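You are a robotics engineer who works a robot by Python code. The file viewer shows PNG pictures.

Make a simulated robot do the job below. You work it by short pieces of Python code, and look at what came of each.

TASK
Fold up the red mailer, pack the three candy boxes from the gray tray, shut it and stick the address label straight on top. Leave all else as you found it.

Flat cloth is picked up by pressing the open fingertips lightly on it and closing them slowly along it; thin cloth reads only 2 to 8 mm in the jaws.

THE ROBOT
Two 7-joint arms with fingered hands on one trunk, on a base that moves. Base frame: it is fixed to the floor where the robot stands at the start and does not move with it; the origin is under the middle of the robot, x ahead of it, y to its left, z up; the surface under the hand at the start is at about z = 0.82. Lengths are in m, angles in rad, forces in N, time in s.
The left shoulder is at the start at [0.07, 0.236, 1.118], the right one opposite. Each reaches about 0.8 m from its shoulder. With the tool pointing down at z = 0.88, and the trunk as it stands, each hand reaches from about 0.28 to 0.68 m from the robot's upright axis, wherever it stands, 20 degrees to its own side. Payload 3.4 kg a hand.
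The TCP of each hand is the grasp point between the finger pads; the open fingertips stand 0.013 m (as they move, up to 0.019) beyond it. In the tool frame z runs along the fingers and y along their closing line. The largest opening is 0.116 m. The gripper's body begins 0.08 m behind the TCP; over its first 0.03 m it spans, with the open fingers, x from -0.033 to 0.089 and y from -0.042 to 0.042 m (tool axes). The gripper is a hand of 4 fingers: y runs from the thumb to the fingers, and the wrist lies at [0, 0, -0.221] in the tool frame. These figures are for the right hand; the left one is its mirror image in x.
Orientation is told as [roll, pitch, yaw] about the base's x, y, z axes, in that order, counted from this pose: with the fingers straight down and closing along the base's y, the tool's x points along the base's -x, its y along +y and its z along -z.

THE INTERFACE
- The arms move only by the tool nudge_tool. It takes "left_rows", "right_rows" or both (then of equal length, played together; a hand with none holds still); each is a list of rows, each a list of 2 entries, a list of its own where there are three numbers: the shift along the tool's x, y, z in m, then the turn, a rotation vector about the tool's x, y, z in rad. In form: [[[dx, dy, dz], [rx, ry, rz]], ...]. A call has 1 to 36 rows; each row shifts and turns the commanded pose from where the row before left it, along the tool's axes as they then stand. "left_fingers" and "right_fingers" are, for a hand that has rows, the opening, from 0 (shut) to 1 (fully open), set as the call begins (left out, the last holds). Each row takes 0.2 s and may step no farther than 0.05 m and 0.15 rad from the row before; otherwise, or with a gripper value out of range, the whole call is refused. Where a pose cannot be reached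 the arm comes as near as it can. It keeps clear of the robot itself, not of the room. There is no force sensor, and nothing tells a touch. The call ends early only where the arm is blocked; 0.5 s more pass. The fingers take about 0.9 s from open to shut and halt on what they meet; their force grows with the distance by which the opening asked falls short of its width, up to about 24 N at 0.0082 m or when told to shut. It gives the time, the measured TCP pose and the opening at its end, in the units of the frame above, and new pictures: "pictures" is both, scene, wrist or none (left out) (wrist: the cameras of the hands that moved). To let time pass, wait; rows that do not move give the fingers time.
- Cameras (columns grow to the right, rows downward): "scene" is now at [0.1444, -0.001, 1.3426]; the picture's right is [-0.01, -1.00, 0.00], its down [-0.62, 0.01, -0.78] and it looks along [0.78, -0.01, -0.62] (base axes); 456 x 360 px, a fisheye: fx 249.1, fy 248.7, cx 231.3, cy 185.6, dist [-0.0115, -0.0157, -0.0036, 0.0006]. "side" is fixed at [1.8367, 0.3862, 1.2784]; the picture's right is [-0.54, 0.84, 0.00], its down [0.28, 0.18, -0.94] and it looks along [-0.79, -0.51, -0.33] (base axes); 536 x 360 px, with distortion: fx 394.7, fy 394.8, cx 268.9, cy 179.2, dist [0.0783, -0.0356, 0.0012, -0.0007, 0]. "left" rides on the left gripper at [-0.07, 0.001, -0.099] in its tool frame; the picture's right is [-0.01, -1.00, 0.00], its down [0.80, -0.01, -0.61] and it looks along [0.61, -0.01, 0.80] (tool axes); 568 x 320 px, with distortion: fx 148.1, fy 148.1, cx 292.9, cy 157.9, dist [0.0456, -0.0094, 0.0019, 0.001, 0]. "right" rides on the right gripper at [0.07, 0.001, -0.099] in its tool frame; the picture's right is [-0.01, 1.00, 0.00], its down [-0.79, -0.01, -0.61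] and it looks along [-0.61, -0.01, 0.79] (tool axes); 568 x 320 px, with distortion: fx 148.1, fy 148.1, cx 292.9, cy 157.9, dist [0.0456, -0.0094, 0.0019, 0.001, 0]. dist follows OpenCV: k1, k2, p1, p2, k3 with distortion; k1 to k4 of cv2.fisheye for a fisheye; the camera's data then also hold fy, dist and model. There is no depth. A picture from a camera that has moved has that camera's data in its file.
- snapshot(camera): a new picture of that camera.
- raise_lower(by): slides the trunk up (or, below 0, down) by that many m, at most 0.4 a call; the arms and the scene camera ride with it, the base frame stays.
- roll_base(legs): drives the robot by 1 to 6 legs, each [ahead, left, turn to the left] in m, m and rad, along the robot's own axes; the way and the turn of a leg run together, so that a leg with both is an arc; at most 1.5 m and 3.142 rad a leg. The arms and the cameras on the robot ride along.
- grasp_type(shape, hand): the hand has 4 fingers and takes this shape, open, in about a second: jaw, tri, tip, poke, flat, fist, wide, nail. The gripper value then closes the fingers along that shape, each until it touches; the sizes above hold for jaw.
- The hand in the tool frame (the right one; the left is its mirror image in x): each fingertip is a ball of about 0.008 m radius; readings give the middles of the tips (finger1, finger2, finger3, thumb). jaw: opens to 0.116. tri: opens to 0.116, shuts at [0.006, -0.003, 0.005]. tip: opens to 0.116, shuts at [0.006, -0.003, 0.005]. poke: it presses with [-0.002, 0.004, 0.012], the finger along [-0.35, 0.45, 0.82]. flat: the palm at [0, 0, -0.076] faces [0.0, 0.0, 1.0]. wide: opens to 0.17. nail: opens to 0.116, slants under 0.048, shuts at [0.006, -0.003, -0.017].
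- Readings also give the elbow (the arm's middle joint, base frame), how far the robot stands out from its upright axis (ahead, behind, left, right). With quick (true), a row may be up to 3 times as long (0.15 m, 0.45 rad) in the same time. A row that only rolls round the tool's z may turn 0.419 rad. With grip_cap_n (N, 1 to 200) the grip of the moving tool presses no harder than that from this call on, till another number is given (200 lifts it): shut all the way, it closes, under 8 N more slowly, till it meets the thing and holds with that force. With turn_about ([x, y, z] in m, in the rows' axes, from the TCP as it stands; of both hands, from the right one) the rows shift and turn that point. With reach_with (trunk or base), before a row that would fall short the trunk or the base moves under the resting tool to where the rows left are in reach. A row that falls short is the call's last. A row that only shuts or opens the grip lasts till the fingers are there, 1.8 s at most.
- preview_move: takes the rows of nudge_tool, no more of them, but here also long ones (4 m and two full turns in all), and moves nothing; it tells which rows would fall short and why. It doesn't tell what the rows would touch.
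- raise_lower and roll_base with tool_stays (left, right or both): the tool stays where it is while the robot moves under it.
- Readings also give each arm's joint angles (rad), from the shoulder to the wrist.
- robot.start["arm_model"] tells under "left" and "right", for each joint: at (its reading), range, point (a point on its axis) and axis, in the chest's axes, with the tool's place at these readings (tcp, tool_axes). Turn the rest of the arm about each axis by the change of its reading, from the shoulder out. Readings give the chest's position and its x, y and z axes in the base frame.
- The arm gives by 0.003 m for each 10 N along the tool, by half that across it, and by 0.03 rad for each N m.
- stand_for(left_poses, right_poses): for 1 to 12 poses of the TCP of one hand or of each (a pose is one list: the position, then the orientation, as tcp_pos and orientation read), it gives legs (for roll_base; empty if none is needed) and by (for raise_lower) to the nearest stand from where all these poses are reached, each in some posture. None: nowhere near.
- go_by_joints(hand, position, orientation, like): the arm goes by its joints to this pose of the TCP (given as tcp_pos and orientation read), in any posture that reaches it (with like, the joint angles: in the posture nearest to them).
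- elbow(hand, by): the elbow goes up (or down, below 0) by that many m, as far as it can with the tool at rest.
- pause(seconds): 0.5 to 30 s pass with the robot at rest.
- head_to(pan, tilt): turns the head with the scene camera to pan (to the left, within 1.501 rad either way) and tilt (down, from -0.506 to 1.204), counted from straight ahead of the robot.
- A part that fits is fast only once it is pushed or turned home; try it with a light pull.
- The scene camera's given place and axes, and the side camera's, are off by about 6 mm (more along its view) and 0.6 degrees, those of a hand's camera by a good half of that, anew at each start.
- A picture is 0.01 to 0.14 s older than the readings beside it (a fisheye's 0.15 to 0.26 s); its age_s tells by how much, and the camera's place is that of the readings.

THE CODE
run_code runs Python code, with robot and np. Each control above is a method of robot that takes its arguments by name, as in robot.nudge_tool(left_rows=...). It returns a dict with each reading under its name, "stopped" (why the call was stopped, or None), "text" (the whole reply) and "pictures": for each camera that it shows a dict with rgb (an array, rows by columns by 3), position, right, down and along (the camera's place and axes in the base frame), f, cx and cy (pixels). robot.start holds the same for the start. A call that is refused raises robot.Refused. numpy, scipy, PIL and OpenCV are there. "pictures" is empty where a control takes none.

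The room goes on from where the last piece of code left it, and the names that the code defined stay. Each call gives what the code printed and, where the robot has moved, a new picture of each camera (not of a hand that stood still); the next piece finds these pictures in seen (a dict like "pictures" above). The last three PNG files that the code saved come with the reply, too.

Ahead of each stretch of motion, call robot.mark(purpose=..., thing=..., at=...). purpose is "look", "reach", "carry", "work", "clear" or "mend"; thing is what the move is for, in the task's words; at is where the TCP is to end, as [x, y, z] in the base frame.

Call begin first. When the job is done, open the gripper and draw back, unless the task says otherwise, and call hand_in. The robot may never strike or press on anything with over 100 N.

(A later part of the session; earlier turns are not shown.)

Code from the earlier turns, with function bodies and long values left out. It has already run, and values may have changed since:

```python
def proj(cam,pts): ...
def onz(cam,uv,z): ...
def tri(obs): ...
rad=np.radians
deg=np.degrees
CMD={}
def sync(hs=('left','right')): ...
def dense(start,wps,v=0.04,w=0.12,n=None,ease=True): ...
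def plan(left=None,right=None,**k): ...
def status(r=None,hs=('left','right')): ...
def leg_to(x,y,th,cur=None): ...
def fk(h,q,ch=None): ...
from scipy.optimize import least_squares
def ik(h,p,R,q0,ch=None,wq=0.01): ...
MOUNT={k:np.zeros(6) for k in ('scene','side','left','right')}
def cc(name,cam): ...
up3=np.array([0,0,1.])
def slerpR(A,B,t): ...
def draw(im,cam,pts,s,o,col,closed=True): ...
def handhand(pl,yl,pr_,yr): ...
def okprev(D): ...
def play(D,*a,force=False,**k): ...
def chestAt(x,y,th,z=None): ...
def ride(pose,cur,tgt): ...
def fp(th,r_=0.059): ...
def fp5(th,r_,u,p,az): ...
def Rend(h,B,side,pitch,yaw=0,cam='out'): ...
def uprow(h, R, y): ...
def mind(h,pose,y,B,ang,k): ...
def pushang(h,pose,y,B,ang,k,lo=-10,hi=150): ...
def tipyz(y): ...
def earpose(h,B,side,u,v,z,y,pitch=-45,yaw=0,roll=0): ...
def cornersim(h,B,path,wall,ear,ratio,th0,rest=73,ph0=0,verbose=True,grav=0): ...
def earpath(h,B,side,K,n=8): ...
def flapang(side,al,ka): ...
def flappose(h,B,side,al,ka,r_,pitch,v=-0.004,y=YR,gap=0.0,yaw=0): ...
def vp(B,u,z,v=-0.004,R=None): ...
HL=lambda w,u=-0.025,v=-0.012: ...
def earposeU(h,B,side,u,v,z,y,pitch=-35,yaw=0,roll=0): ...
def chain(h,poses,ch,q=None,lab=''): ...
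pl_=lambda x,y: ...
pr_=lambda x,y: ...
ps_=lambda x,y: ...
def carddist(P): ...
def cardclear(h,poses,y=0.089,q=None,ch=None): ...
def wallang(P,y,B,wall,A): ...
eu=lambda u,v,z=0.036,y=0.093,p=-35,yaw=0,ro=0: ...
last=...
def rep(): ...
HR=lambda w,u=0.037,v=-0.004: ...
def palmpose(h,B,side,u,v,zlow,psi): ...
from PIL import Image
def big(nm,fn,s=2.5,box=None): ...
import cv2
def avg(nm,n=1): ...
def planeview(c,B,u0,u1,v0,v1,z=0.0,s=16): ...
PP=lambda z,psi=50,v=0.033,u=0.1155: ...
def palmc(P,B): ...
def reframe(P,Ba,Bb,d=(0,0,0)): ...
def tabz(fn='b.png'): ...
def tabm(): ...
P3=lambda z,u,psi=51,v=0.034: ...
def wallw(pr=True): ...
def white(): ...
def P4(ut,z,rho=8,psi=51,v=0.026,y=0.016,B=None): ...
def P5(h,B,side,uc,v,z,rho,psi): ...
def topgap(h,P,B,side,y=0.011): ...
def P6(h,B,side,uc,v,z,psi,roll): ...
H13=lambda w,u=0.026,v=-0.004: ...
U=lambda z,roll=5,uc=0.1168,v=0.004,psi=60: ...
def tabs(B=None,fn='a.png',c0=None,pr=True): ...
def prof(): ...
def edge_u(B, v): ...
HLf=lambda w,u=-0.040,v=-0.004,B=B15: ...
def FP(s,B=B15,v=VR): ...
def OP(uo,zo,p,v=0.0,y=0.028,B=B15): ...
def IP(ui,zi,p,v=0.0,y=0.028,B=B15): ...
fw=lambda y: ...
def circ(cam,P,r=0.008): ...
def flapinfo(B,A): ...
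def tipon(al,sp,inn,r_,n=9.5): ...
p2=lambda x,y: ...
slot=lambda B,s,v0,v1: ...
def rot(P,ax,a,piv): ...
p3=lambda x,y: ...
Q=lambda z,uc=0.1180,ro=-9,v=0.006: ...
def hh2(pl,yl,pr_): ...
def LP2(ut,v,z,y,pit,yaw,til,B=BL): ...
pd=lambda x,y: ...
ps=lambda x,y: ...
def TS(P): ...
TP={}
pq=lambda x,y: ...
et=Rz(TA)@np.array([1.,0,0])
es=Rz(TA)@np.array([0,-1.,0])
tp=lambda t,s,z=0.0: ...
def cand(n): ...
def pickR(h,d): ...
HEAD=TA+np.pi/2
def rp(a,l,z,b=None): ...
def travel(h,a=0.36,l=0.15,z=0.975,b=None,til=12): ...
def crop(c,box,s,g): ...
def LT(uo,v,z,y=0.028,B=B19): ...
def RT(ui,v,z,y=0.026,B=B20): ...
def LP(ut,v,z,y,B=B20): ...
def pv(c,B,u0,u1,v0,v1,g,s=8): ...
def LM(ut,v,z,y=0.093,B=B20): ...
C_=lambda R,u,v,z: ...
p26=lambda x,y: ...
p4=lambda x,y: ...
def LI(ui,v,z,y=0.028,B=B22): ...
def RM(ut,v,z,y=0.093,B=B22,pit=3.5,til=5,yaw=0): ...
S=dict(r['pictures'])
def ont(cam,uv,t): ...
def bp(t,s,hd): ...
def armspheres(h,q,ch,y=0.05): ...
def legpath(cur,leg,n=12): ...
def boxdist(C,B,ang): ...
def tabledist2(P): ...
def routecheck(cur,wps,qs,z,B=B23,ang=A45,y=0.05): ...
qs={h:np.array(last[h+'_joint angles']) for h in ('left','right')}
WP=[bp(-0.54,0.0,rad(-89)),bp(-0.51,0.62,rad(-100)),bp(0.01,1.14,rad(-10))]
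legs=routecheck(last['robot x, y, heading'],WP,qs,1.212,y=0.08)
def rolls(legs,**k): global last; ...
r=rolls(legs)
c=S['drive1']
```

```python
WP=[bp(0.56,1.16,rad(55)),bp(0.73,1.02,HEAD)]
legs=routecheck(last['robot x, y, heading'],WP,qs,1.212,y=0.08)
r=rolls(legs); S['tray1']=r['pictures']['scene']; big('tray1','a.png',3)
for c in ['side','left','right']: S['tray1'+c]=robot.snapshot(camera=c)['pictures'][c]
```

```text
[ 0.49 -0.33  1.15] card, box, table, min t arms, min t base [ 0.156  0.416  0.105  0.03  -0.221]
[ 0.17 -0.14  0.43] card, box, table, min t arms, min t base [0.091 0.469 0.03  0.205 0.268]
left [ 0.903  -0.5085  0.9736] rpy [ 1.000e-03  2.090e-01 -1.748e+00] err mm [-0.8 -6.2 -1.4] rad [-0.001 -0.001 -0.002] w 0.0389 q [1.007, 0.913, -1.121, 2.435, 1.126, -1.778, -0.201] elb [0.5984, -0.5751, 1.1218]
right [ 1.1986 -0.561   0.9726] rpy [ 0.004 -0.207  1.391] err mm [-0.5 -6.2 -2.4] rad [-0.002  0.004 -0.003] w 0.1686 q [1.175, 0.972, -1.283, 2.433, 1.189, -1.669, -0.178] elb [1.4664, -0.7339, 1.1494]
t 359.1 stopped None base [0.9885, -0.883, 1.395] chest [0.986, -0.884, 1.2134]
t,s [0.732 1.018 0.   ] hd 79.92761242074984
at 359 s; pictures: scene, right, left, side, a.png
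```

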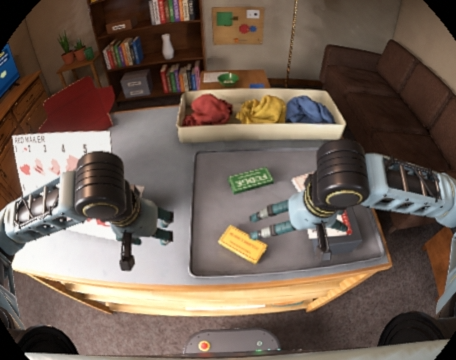

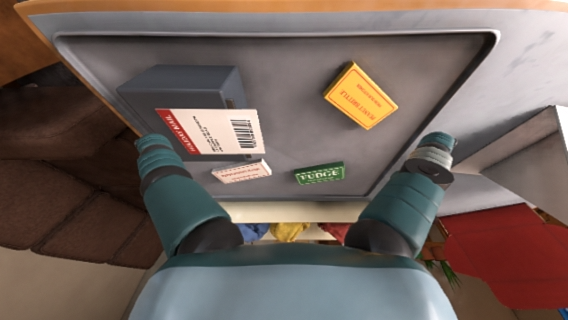

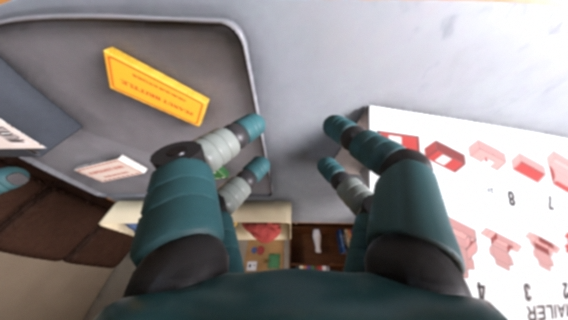

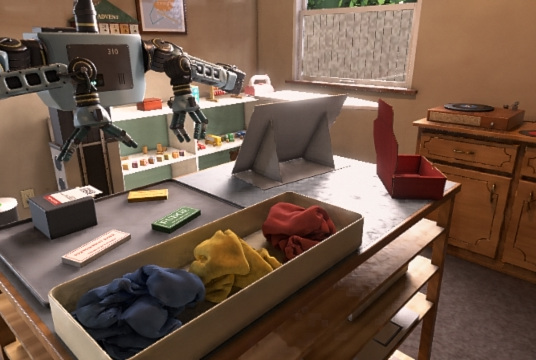

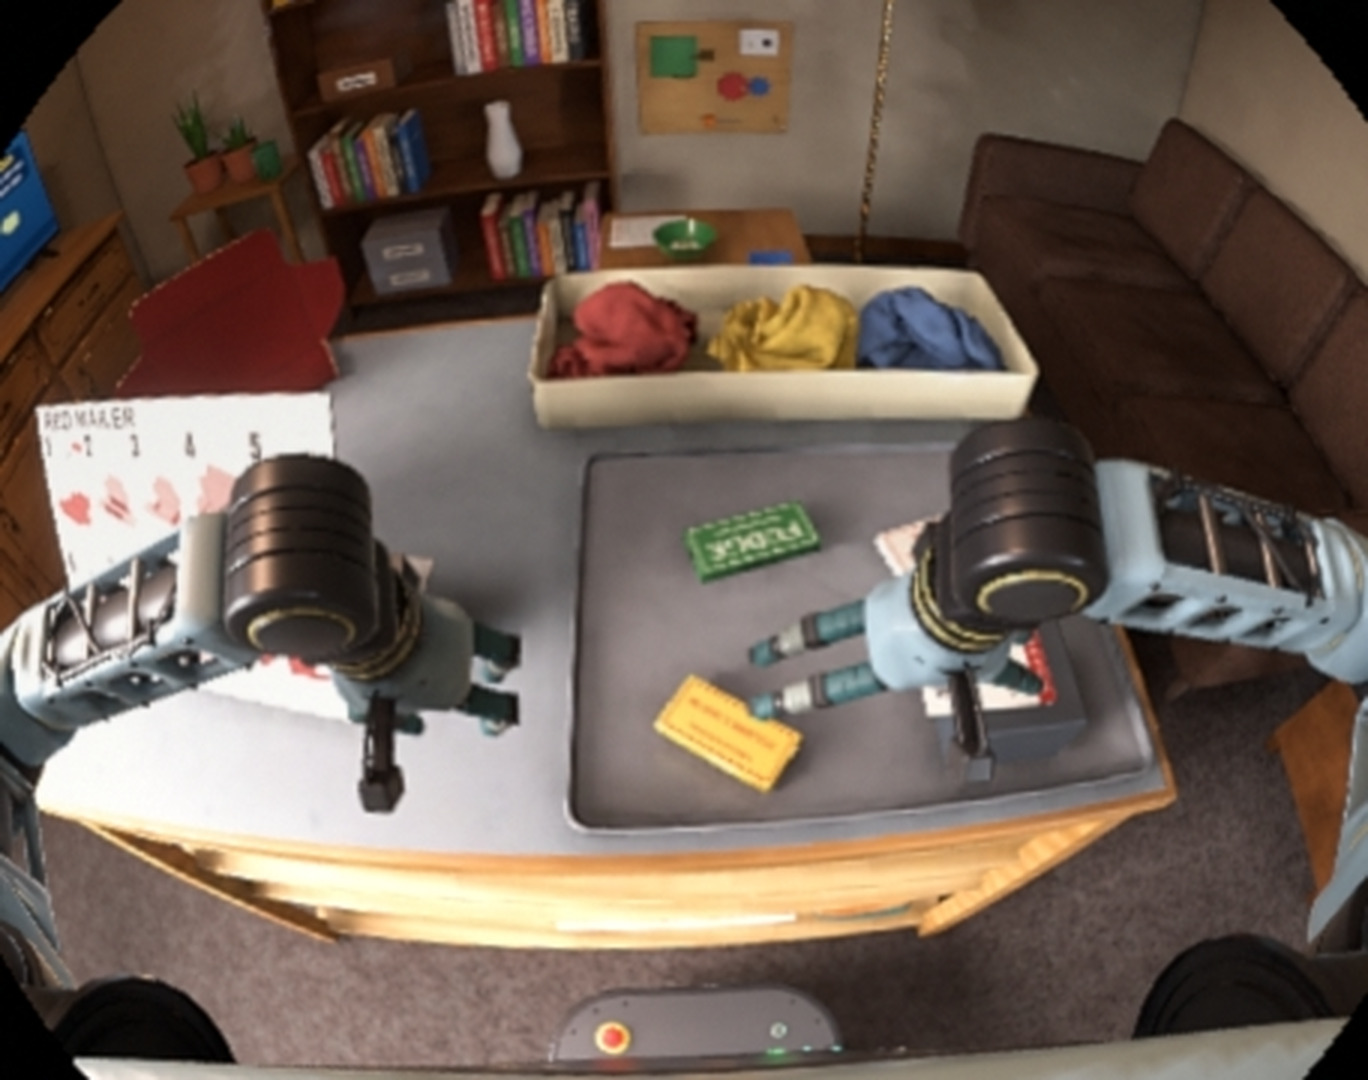

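```python
print(MOUNT, TP.keys())
def ovl(cam,polys_,box,s,fn,g=1.0,closed=True):
    im=cv2.resize(cam['rgb'][box[1]:box[3],box[0]:box[2]],None,fx=s,fy=s,interpolation=cv2.INTER_CUBIC)
    if g!=1: im=(255*np.clip(im/255.*g,0,1)**0.85).astype(np.uint8)
    for P in polys_: draw(im,cam,np.array(P),s,np.array(box[:2]),(0,255,255),closed)
    if fn: Image.fromarray(im).save(fn)
    return im
CP={n:np.array([TP[n+' '+k] for k in 'abcd']) for n in ('green','white','yel')}
ovl(cc('right',S['tray1right']),CP.values(),(110,50,410,200),5,'a.png')
ovl(cc('left',S['tray1left']),CP.values(),(40,30,240,200),5,'b.png')
ovl(cc('scene',S['tray1']) if 'scene' in MOUNT else S['tray1'],CP.values(),(200,150,370,280),8,'c.png');
```

```text
{'scene': array([ 0.00399125, -0.00189424,  0.00418968, -0.00108647, -0.00323678,
        0.00791898]), 'side': array([-0.00070805,  0.00263282,  0.00213913, -0.00661467,  0.00764267,
        0.00454791]), 'left': array([-0.00121409,  0.00274715,  0.00616459, -0.00720435,  0.00226219,
       -0.00162553]), 'right': array([ 0.00086542, -0.00045246, -0.00518886, -0.00216068, -0.00257113,
       -0.00317222])} dict_keys(['green a', 'green b', 'green c', 'green d', 'white a', 'white b', 'white c', 'white d', 'yel a', 'yel b', 'yel c', 'yel d', 'blk a', 'blk b', 'blk c', 'blk b0', 'blk c0', 'tray nr', 'tray fl', 'lab a', 'lab b', 'lab c', 'lab d'])
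at 359 s; pictures: a.png, b.png, c.png
```

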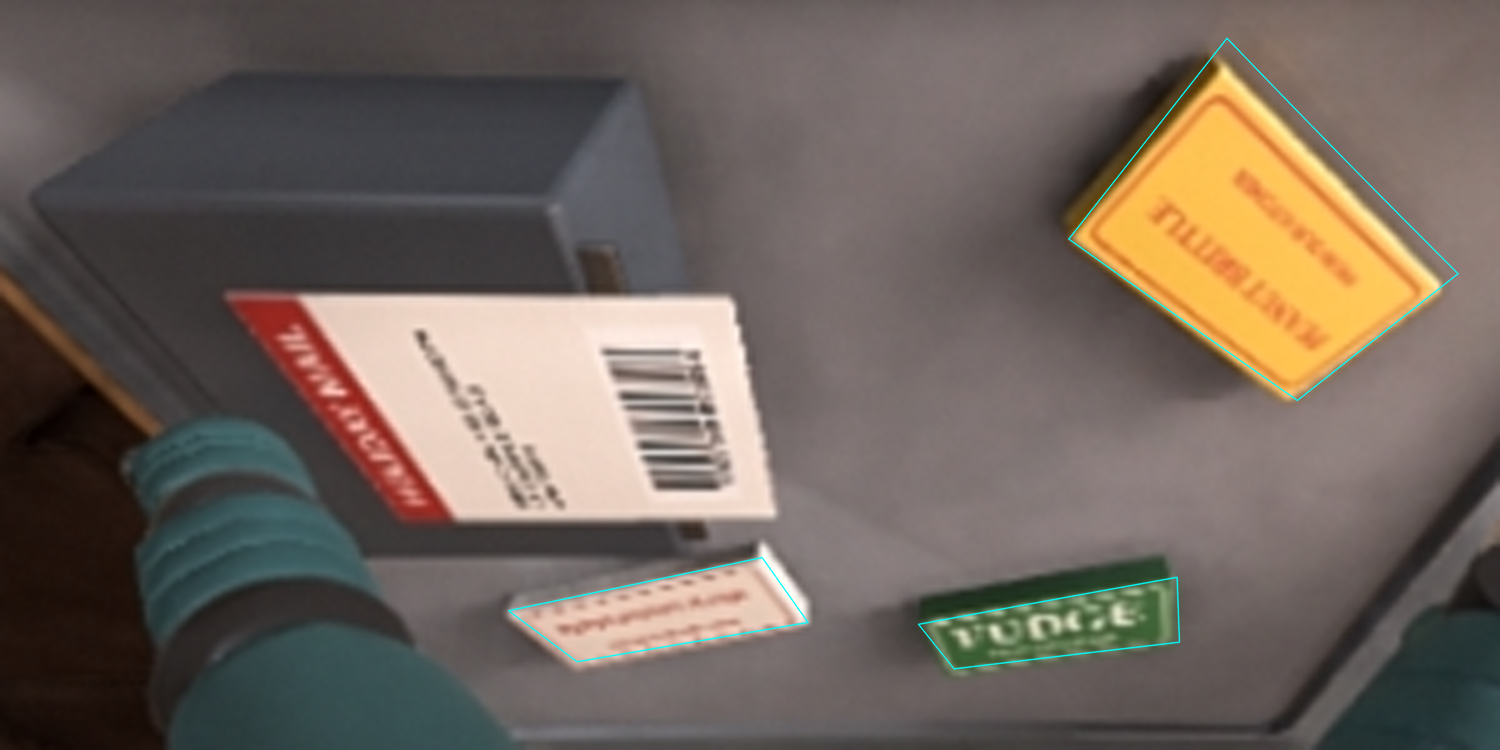

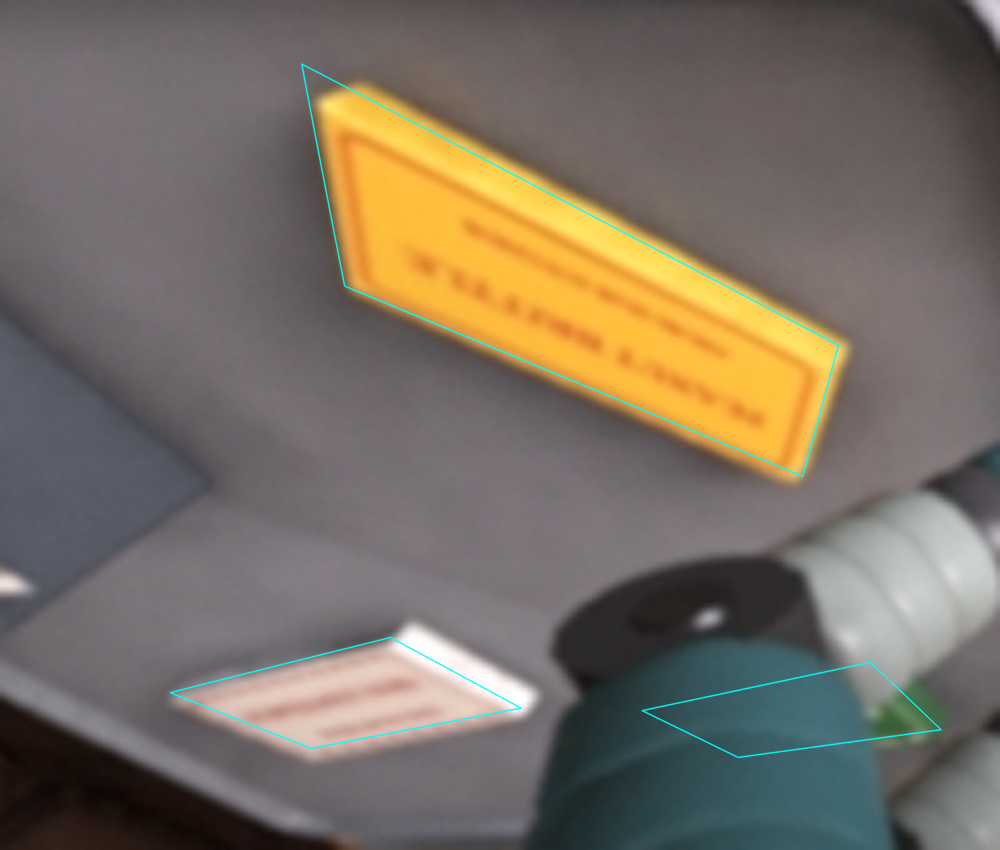

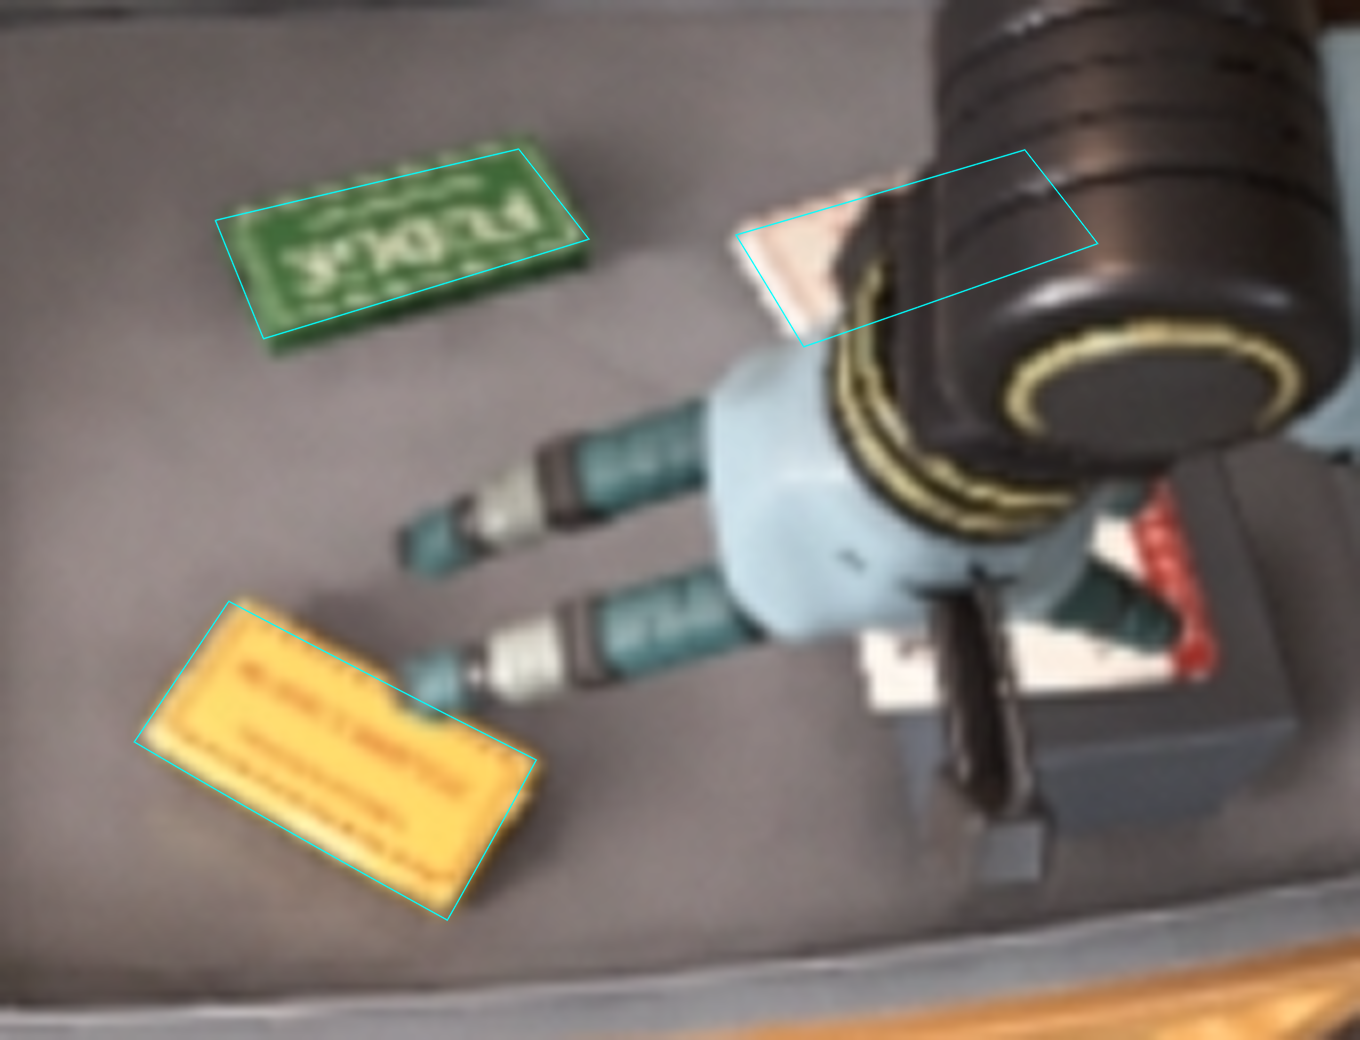

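```python
cR=cc('right',S['tray1right']); cL=cc('left',S['tray1left']); cS=cc('scene',S['tray1'])
def PX(o,s): return lambda x,y:(o[0]+(x+0.5)/s-0.5,o[1]+(y+0.5)/s-0.5)
pR,pL,pS=PX((110,50),5),PX((40,30),5),PX((200,150),8)
OB={'yel':[(cR,pR(*p),1) for p in [(1218,62),(1438,292),(1293,402),(1070,238)]]+[(cL,pL(*p),1) for p in [(318,100),(835,362),(797,487),(346,290)]]+[(cL,pL(*p),0) for p in [(362,82),(850,343)]]+[(cS,pS(*p),1) for p in [(238,596),(538,762),(450,898),(140,722)]],
'green':[(cR,pR(*p),1) for p in [(920,622),(1178,578),(1180,642),(955,676)]]+[(cR,pR(*p),0) for p in [(918,598),(1165,556)]]+[(cS,pS(*p),1) for p in [(222,210),(528,133),(590,235),(268,332)]]+[(cS,pS(*p),0) for p in [(273,357),(590,262)]],
'white':[(cR,pR(*p),1) for p in [(508,612),(760,558),(805,625),(578,669)]]+[(cR,pR(*p),0) for p in [(763,541)]]+[(cL,pL(*p),1) for p in [(170,695),(392,640),(520,715),(315,762)]]+[(cL,pL(*p),0) for p in [(412,622),(540,695)]]+[(cS,pS(737,222),1)]}
def corners(x,top=1):
    d=np.array([np.cos(x[2]),np.sin(x[2]),0]); e=np.cross(up3,d); c=np.array([x[0],x[1],x[5] if top else x[6]])
    return np.array([c+d*a*x[3]/2+e*b*x[4]/2 for a,b in ((1,1),(1,-1),(-1,-1),(-1,1))])
CX={}
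for n,ob in OB.items():
    c,d,L,W=cand(n); x0=np.array([c[0],c[1],np.arctan2(d[1],d[0]),L,W,0.839,0.825])
    idx=[np.argmin(np.linalg.norm(proj(cm,corners(x0,t))-np.array(px),axis=1)) for cm,px,t in ob]
    f=lambda x:np.concatenate([proj(cm,corners(x,t)[i])-np.array(px) for (cm,px,t),i in zip(ob,idx)])
    s=least_squares(f,x0,x_scale=0.01); CX[n]=s.x; print(n,s.x.round(4),deg(s.x[2]).round(1),'rms',np.sqrt((s.fun**2).mean()).round(2),'d',((s.x-x0)*1000).round(1))
lab=np.array([TP['lab '+k] for k in 'abcd']); print(TS(lab))
for z in (0.893,0.897,0.901): print(TS(onz(cR,[pR(*p) for p in [(223,294),(733,297),(776,518),(402,521),(30,195),(553,204),(680,552)]],z)).tolist())
print(tri([(cR,pR(733,297)),(cS,pS(872,712))]),tri([(cR,pR(223,294)),(cS,pS(1218,675))]))
```

```text
yel [ 1.0982 -0.5117  2.3384  0.111   0.0544  0.8399  0.826 ] 134.0 rms 0.56 d [  2.    3.2 -15.7  -1.7  -4.    0.9   1. ]
green [ 1.1727 -0.3209 -3.0334  0.125   0.0571  0.843   0.8283] -173.8 rms 0.55 d [ 1.4  0.6 10.   0.2  3.6  4.   3.3]
white [ 1.368  -0.3667 -3.0314  0.137   0.0559  0.8398  0.8279] -173.7 rms 0.42 d [ 1.1  2.7 -4.4 -2.2  2.4  0.8  2.9]
[[1.037 0.665 0.901]
 [1.037 0.592 0.899]
 [0.926 0.589 0.9  ]
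 [0.928 0.666 0.902]]
[[1.049, 0.658, 0.893], [0.927, 0.657, 0.893], [0.929, 0.577, 0.893], [1.05, 0.577, 0.893], [1.072, 0.681, 0.893], [0.962, 0.68, 0.893], [0.964, 0.56, 0.893]]
[[1.045, 0.66, 0.897], [0.926, 0.66, 0.897], [0.928, 0.581, 0.897], [1.046, 0.581, 0.897], [1.068, 0.683, 0.897], [0.96, 0.682, 0.897], [0.962, 0.565, 0.897]]
[[1.04, 0.663, 0.901], [0.925, 0.662, 0.901], [0.926, 0.586, 0.901], [1.042, 0.586, 0.901], [1.063, 0.685, 0.901], [0.958, 0.684, 0.901], [0.96, 0.569, 0.901]]
(array([ 1.23469712, -0.57469592,  0.91644284]), [array([ 0.2, -0.2]), array([ 0.1, -0.1])]) (array([ 1.35453704, -0.58936073,  0.90109377]), [array([-1.5, -1.5]), array([-0.3, -0.6])])
at 359 s; pictures: none, as the robot has not moved
```

```python
def cnd(n):
    x=CX[n]; return np.array([x[0],x[1],x[5]]),np.array([np.cos(x[2]),np.sin(x[2]),0]),x[3],x[4]
def gripP(h,n,ztip,y,sh=0.0,c=None):
    c0,d,L,W=cnd(n); c0=c0 if c is None else c; R=pickR(h,d); e=np.cross(up3,d); e*=np.sign(e@es)
    return (np.r_[c0[:2],ztip]+e*sh-R[:,2]*tipyz(y),R)
def tipsP(P,y): return np.array([P[0]+P[1]@np.array([a,b*y,tipyz(y)]) for a in (0.019,-0.019) for b in (1,-1)])
P=gripP('right','yel',0.836,0.072)
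print(TS(tipsP(P,0.072)))
circs=[circ(p,0.008) if False else p+0.008*np.array([[np.cos(a),np.sin(a),0] for a in np.linspace(0,2*np.pi,12,endpoint=False)]) for p in tipsP(P,0.072)]
ovl(cR,circs+[corners(CX['yel'])],(300,15,440,150),7,'a.png')
ovl(cS,circs+[corners(CX['yel'])],(195,210,295,290),10,'b.png')
for t0,lst in ((0.732,[('right','yel')]),(0.89,[('right','white'),('left','green')]),(0.92,[('right','white'),('left','green')])):
    b=bp(t0,1.018,HEAD); ch=chestAt(*b,1.213); print('t0',t0)
    for h,n in lst:
        p,R=gripP(h,n,0.836,0.072); q,e,er=ik(h,p,R,qs[h],ch); pts=fk(h,q,ch)[2]; C,r_=armspheres(h,q,ch,0.085)
        print('  ',h,n,q.round(2),round(e,4),round(er,3),'sw',np.linalg.norm(pts[5]-pts[1]).round(3),'elb',TS(pts[3]),'card',(carddist(C)-r_).min().round(3))
print(handhand(P,0.072,CMD['left'],0.028) , handhand(CMD['left'],0.028,P,0.072))
```

```text
[[0.705 0.607 0.836]
 [0.822 0.691 0.836]
 [0.727 0.576 0.836]
 [0.844 0.66  0.836]]
t0 0.732
   right yel [ 0.96  0.45 -1.4   1.82  1.02 -1.6   0.37] 0.0 0.0 sw 0.399 elb [1.062 0.734 1.067] card 0.241
t0 0.89
   right white [ 1.18  0.28 -1.37  0.95  1.22 -1.43 -1.2 ] 0.0 0.0 sw 0.539 elb [1.176 0.696 1.113] card 0.485
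   left green [ 1.16  0.06 -1.22  0.71  1.07 -1.46 -0.68] 0.0 0.0 sw 0.561 elb [0.664 0.694 1.108] card 0.214
t0 0.92
   right white [ 1.19  0.19 -1.38  0.88  1.21 -1.42 -1.18] 0.0 0.0 sw 0.546 elb [1.181 0.692 1.114] card 0.485
   left green [ 1.14  0.16 -1.21  0.81  1.07 -1.47 -0.69] 0.0 0.0 sw 0.553 elb [0.667 0.696 1.104] card 0.216
(0.087, 'wrist', 'distc+') (0.087, 'distb+', 'wrist')
at 359 s; pictures: a.png, b.png
```

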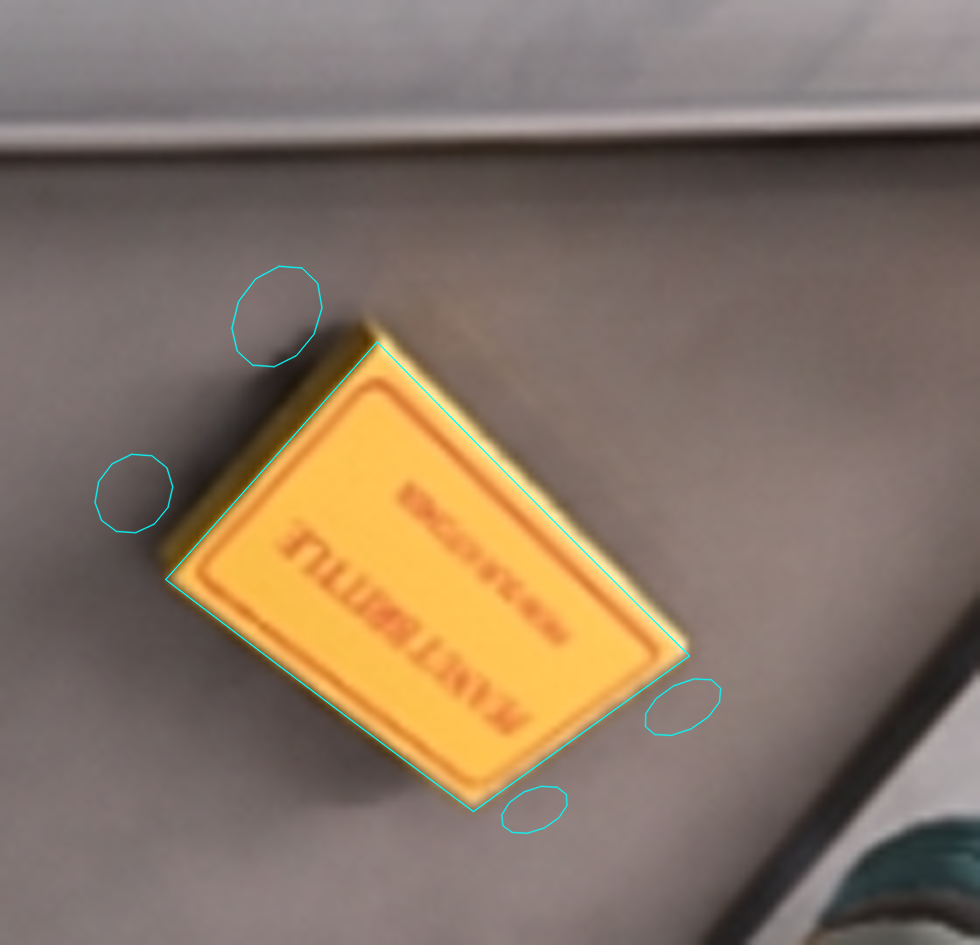

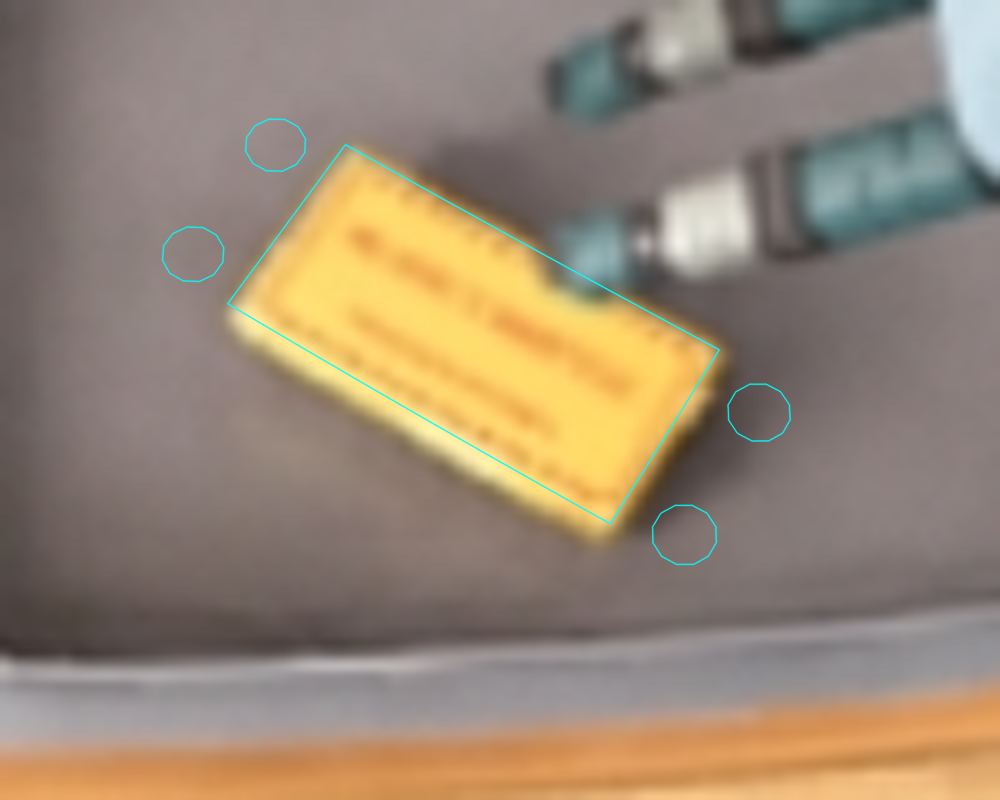

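```python
Ph=gripP('right','yel',0.865,0.074)
mid=(Ph[0]+up3*0.055+et*0.015,slerpR(CMD['right'][1],Ph[1],0.8))
D=plan(right=[mid,Ph],v=0.04,w=0.13)
print(len(D['right']),[handhand(CMD['left'],0.028,p,0.085)[0] for p in D['right']])
print([TS(tipsP(p,0.085))[:,[0,2]].max(0).tolist() for p in D['right']])
robot.mark(purpose='reach',thing='yellow candy box',at=gripP('right','yel',0.836,0.0635)[0].tolist())
r=play(D,rf=fw(0.074),pictures='both'); S.update(r['pictures']); print(r['right_fingertips'])
ovl(cc('right',S['right']),[corners(CX['yel'])],(100,0,480,240),4,'a.png');
```

```text
7 [0.135, 0.112, 0.095, 0.084, 0.082, 0.077, 0.077]
[[0.953, 0.984], [0.929, 0.977], [0.908, 0.964], [0.889, 0.947], [0.872, 0.927], [0.86, 0.893], [0.855, 0.872]]
right [ 1.0971 -0.5173  0.8645] rpy [0.002 0.005 0.767] err mm [-1.1 -5.6 -1.5] rad [-0.002  0.005 -0.001] w 0.1284 q [1.007, 0.475, -1.391, 1.888, 1.072, -1.632, 0.405] elb [1.3703, -0.6607, 1.0815]
t 361.0 stopped None base [0.9885, -0.883, 1.395] chest [0.9862, -0.8829, 1.2138]
[[0.0184, 0.0738, 0.0001], [-0.0183, 0.0731, 0.0], [-0.0188, -0.0736, 0.0], [0.0186, -0.0741, 0.0007]]
at 361 s; pictures: scene, right, side, a.png
```

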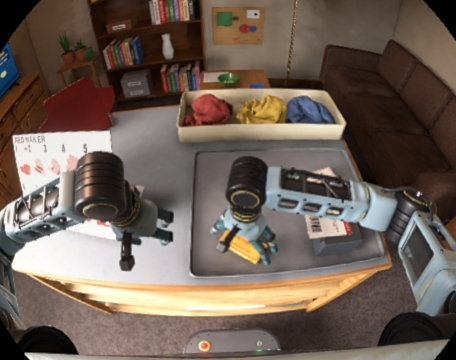

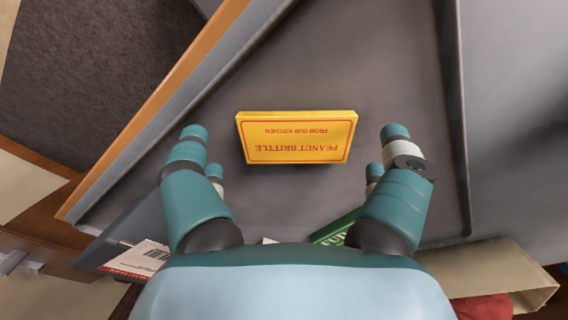

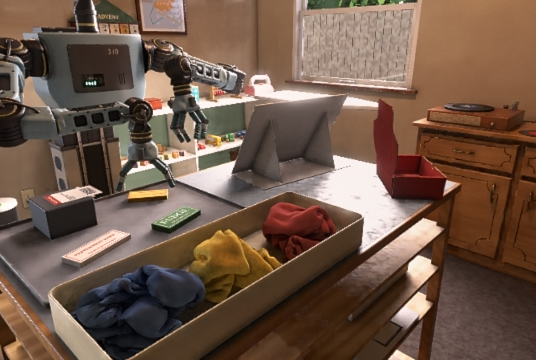

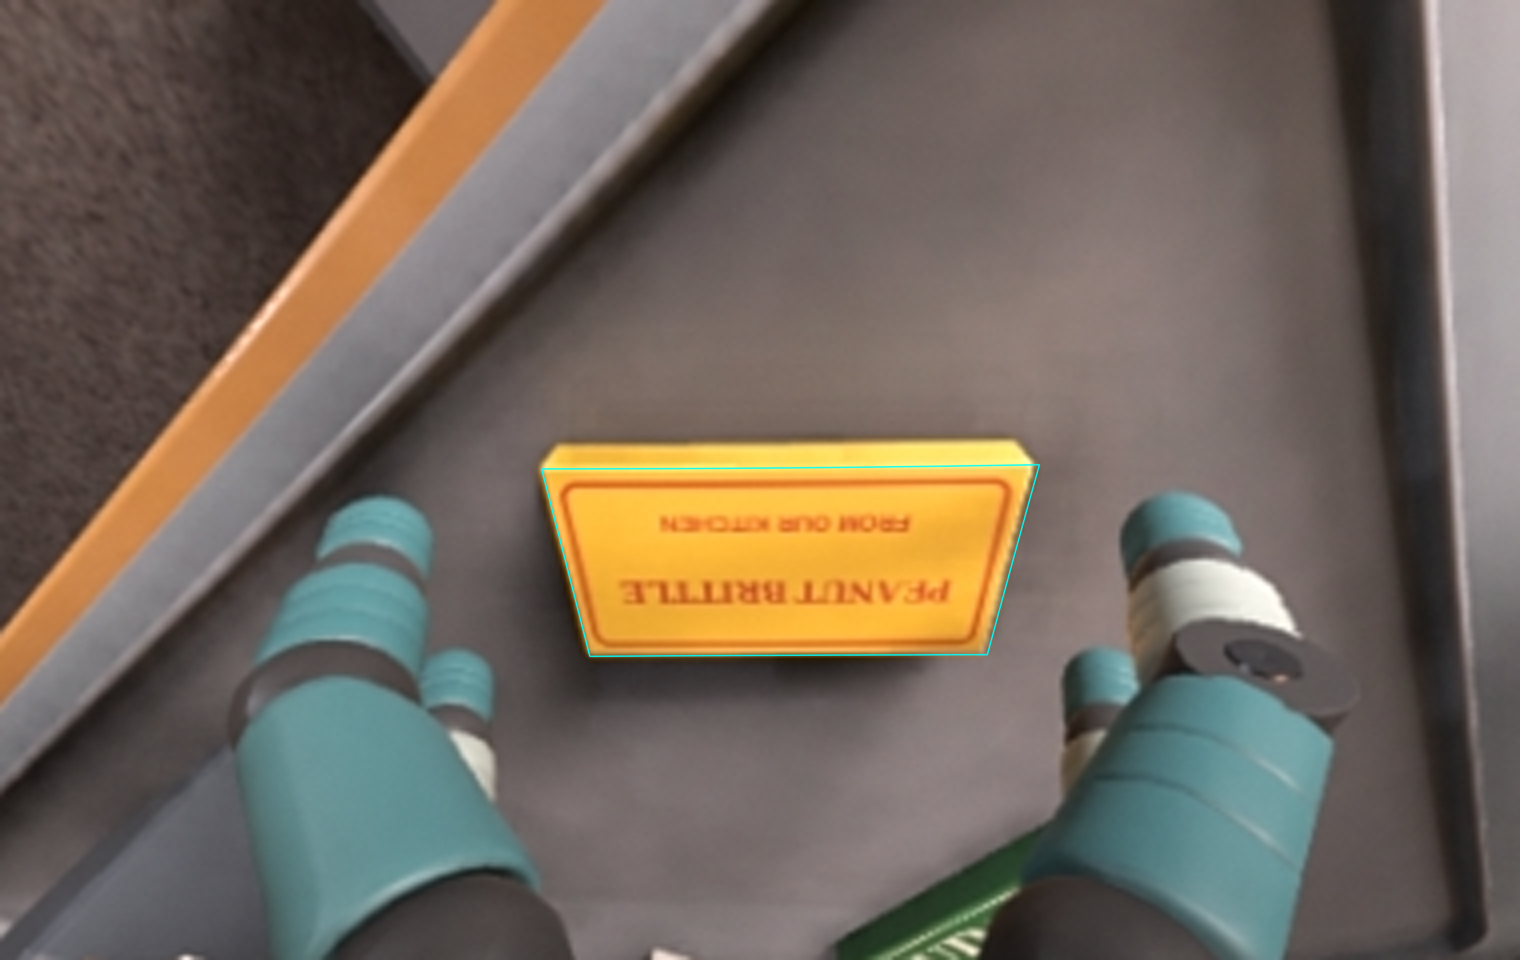

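```python
c=cc('right',S['right']); p4=PX((100,0),4)
for zb in (0.823,0.825,0.827,0.829):
    x=CX['yel'].copy(); x[6]=zb; print(zb,((proj(c,corners(x,0))-[100,0]+0.5)*4-0.5).round(0).tolist())
sync(['right'])
Pg=gripP('right','yel',0.8358,0.0635)
D={'right':dense(CMD['right'],[Pg],n=3)}
r=play(D)
r=play({'right':[Pg]},rf=0.0,grip_cap_n=10,pictures='wrist'); S.update(r['pictures']); print(r['right_fingertips'])
Image.fromarray(crop(S['right'],(100,0,480,240),4,1.0)).save('a.png')
```

```text
0.823 [[1015.0, 438.0], [971.0, 619.0], [603.0, 620.0], [563.0, 442.0]]
0.825 [[1017.0, 441.0], [973.0, 623.0], [602.0, 624.0], [560.0, 445.0]]
0.827 [[1020.0, 444.0], [974.0, 627.0], [600.0, 628.0], [558.0, 448.0]]
0.829 [[1023.0, 447.0], [976.0, 631.0], [599.0, 632.0], [555.0, 451.0]]
right [ 1.0972 -0.5116  0.8407] rpy [0.001 0.006 0.768] err mm [-1.   0.1 -0.1] rad [-0.003  0.005  0.   ] w 0.1284 q [0.977, 0.463, -1.415, 1.826, 1.033, -1.578, 0.37] elb [1.3635, -0.6646, 1.071]
t 362.1 stopped None base [0.9885, -0.883, 1.395] chest [0.9861, -0.8828, 1.2138]
right [ 1.0984 -0.511   0.8402] rpy [0.001 0.001 0.769] err mm [ 0.2  0.7 -0.6] rad [0.    0.001 0.001] w 0.1045 q [0.979, 0.457, -1.417, 1.82, 1.03, -1.581, 0.372] elb [1.3665, -0.6612, 1.0689]
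t 364.3 stopped None base [0.9885, -0.883, 1.395] chest [0.9862, -0.8832, 1.2139]
[[0.0191, 0.0613, 0.0041], [-0.0191, 0.0609, 0.0051], [-0.0189, -0.0604, 0.0049], [0.0194, -0.06, 0.0039]]
at 364 s; pictures: scene, right, side, a.png
```

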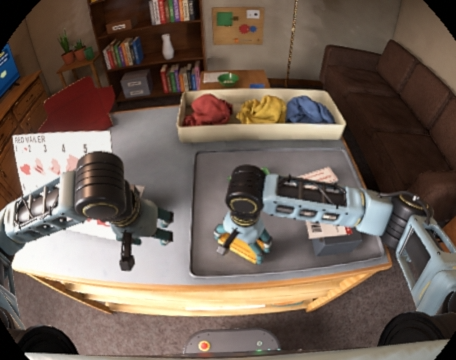

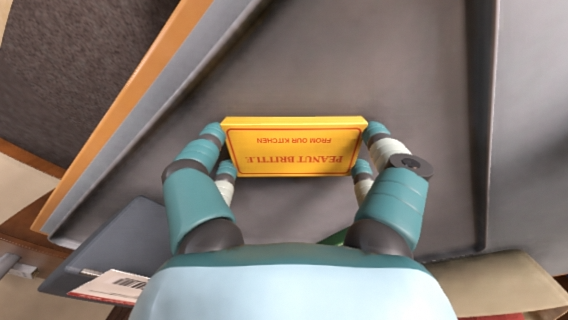

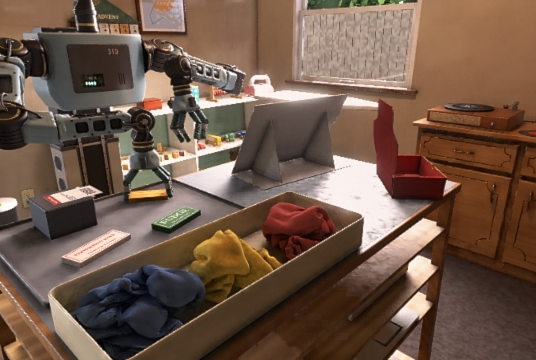

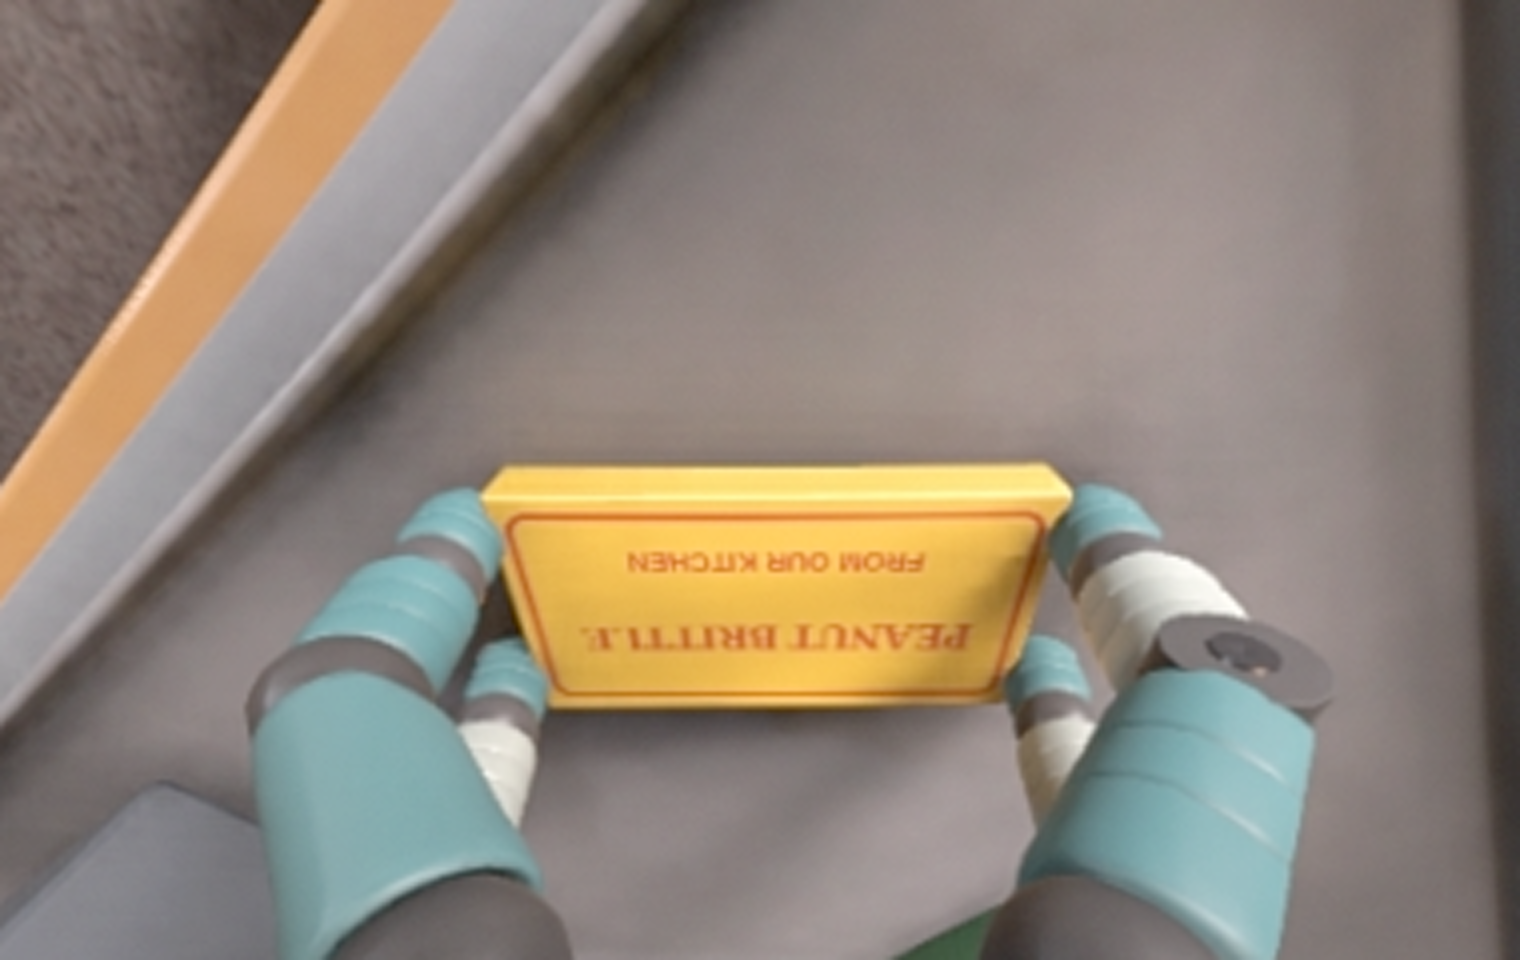

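```python
sync(['left'])
cur=last['robot x, y, heading']; b2=bp(0.90,1.018,HEAD)
PRh=gripP('right','white',0.885,0.0635); PLh=gripP('left','green',0.885,0.080)
pr_=ride(PRh,b2,cur); pl_=ride(PLh,b2,cur); print(TS(pr_[0]),TS(pl_[0]))
m=(CMD['right'][0]+up3*0.035-es*0.01,slerpR(CMD['right'][1],pr_[1],0.05))
m2=(0.5*(CMD['right'][0]+pr_[0])*[1,1,0]+[0,0,0.895],slerpR(CMD['right'][1],pr_[1],0.55))
D=plan(left=[pl_],right=[m,m2,pr_],v=0.035,w=0.11)
print(len(D['right']),[handhand(a,0.08,b,0.063)[0] for a,b in zip(D['left'],D['right'])]); print(cardclear('left',D['left'],0.08))
print([TS(tipsP(p,0.063))[:,0].max().round(3) for p in D['right']])
print(okprev(D))
robot.mark(purpose='carry',thing='yellow candy box',at=gripP('right','white',0.851,0.0635)[0].tolist())
r=play(D,lf=fw(0.080),pictures='both'); print(r['right_fingertips']); S.update(r['pictures'])
```

```text
[0.846 0.443 0.89 ] [0.645 0.433 0.883]
10 [0.042, 0.038, 0.028, 0.024, 0.027, 0.033, 0.034, 0.034, 0.036, 0.038]
[83, 67, 59, 60, 70, 84, 86, 78, 74, 76]
[np.float64(0.837), np.float64(0.84), np.float64(0.847), np.float64(0.858), np.float64(0.868), np.float64(0.877), np.float64(0.885), np.float64(0.896), np.float64(0.906), np.float64(0.911)]
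True
left [ 1.0037 -0.2915  0.881 ] rpy [-0.006  0.005 -1.457] err mm [-2.7  0.1 -2. ] rad [0.004 0.007 0.003] w 0.1429 q [1.183, 0.154, -1.183, 0.883, 1.065, -1.562, -0.625] elb [0.7961, -0.5174, 1.1157]
right [ 1.2024 -0.3366  0.8888] rpy [ 3.000e-03 -1.000e-03  1.685e+00] err mm [ 0.6  0.3 -1.2] rad [0.001 0.003 0.002] w 0.1054 q [1.255, 0.312, -1.354, 1.051, 1.253, -1.515, -1.148] elb [1.3357, -0.6157, 1.1336]
t 367.8 stopped None base [0.9885, -0.883, 1.395] chest [0.9868, -0.8804, 1.214]
[[0.0188, 0.061, 0.005], [-0.0191, 0.0609, 0.0051], [-0.0189, -0.0604, 0.0049], [0.0181, -0.06, 0.0047]]
at 368 s; pictures: scene, right, left, side
```

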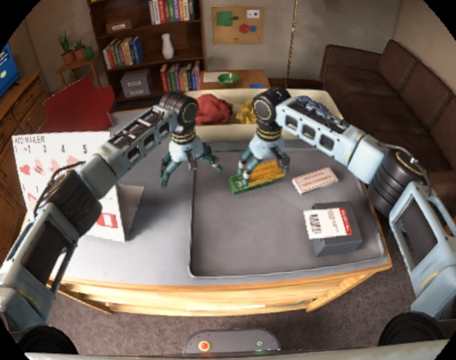

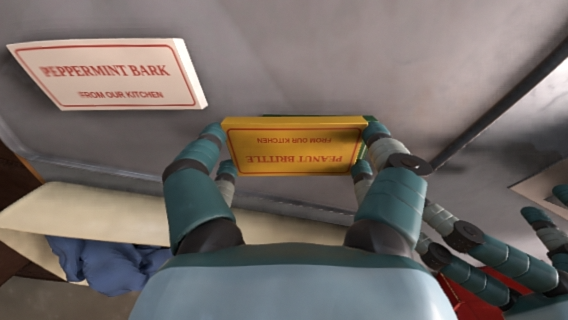

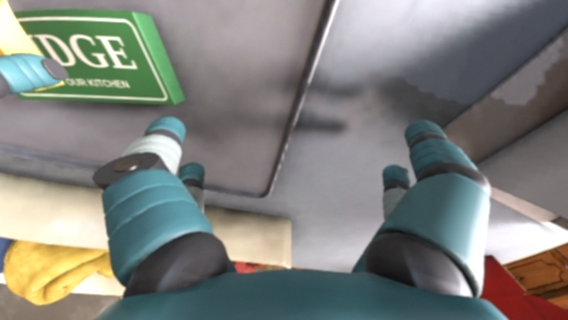

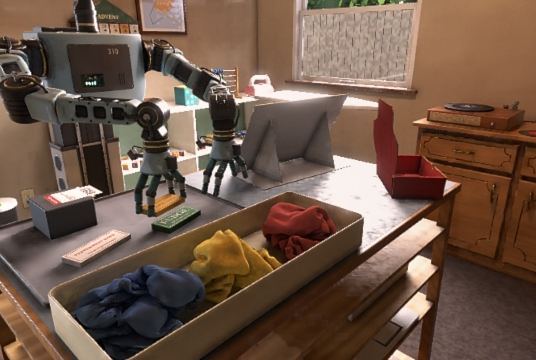

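```python
S['wR']=S['right']; S['gL']=S['left']; S['tray2']=S['scene']
r=rolls([leg_to(*b2)]); S['tray3']=r['pictures']['scene']
for c in ['left','right']: S[c]=robot.snapshot(camera=c)['pictures'][c]
sync()
ovl(cc('right',S['wR']),[corners(CX['white']),corners(CX['white'],0)],(0,20,230,130),6,'a.png')
ovl(cc('left',S['left']),[corners(CX['green']),corners(CX['green'],0)],(170,70,420,220),6,'b.png')
ovl(cc('right',S['right']),[corners(CX['white']),corners(CX['white'],0)],(170,70,420,220),6,'c.png');
```

```text
left [ 1.173  -0.3203  0.8819] rpy [-0.005  0.006 -1.462] err mm [ 1.4  4.7 -1.1] rad [0.005 0.006 0.002] w 0.1429 q [1.183, 0.154, -1.183, 0.883, 1.065, -1.562, -0.623] elb [0.9612, -0.5497, 1.1161]
right [ 1.3715 -0.3677  0.888 ] rpy [0.    0.002 1.682] err mm [ 4.6  3.4 -2. ] rad [-0.002 -0.     0.003] w 0.1052 q [1.255, 0.311, -1.356, 1.047, 1.251, -1.517, -1.148] elb [1.4998, -0.648, 1.1335]
t 369.8 stopped None base [1.1514, -0.9163, 1.391] chest [1.1553, -0.9121, 1.2144]
t,s [0.899 1.022 0.   ] hd 79.6984293026975
at 370 s; pictures: scene, right, left, side, a.png, b.png, c.png
```

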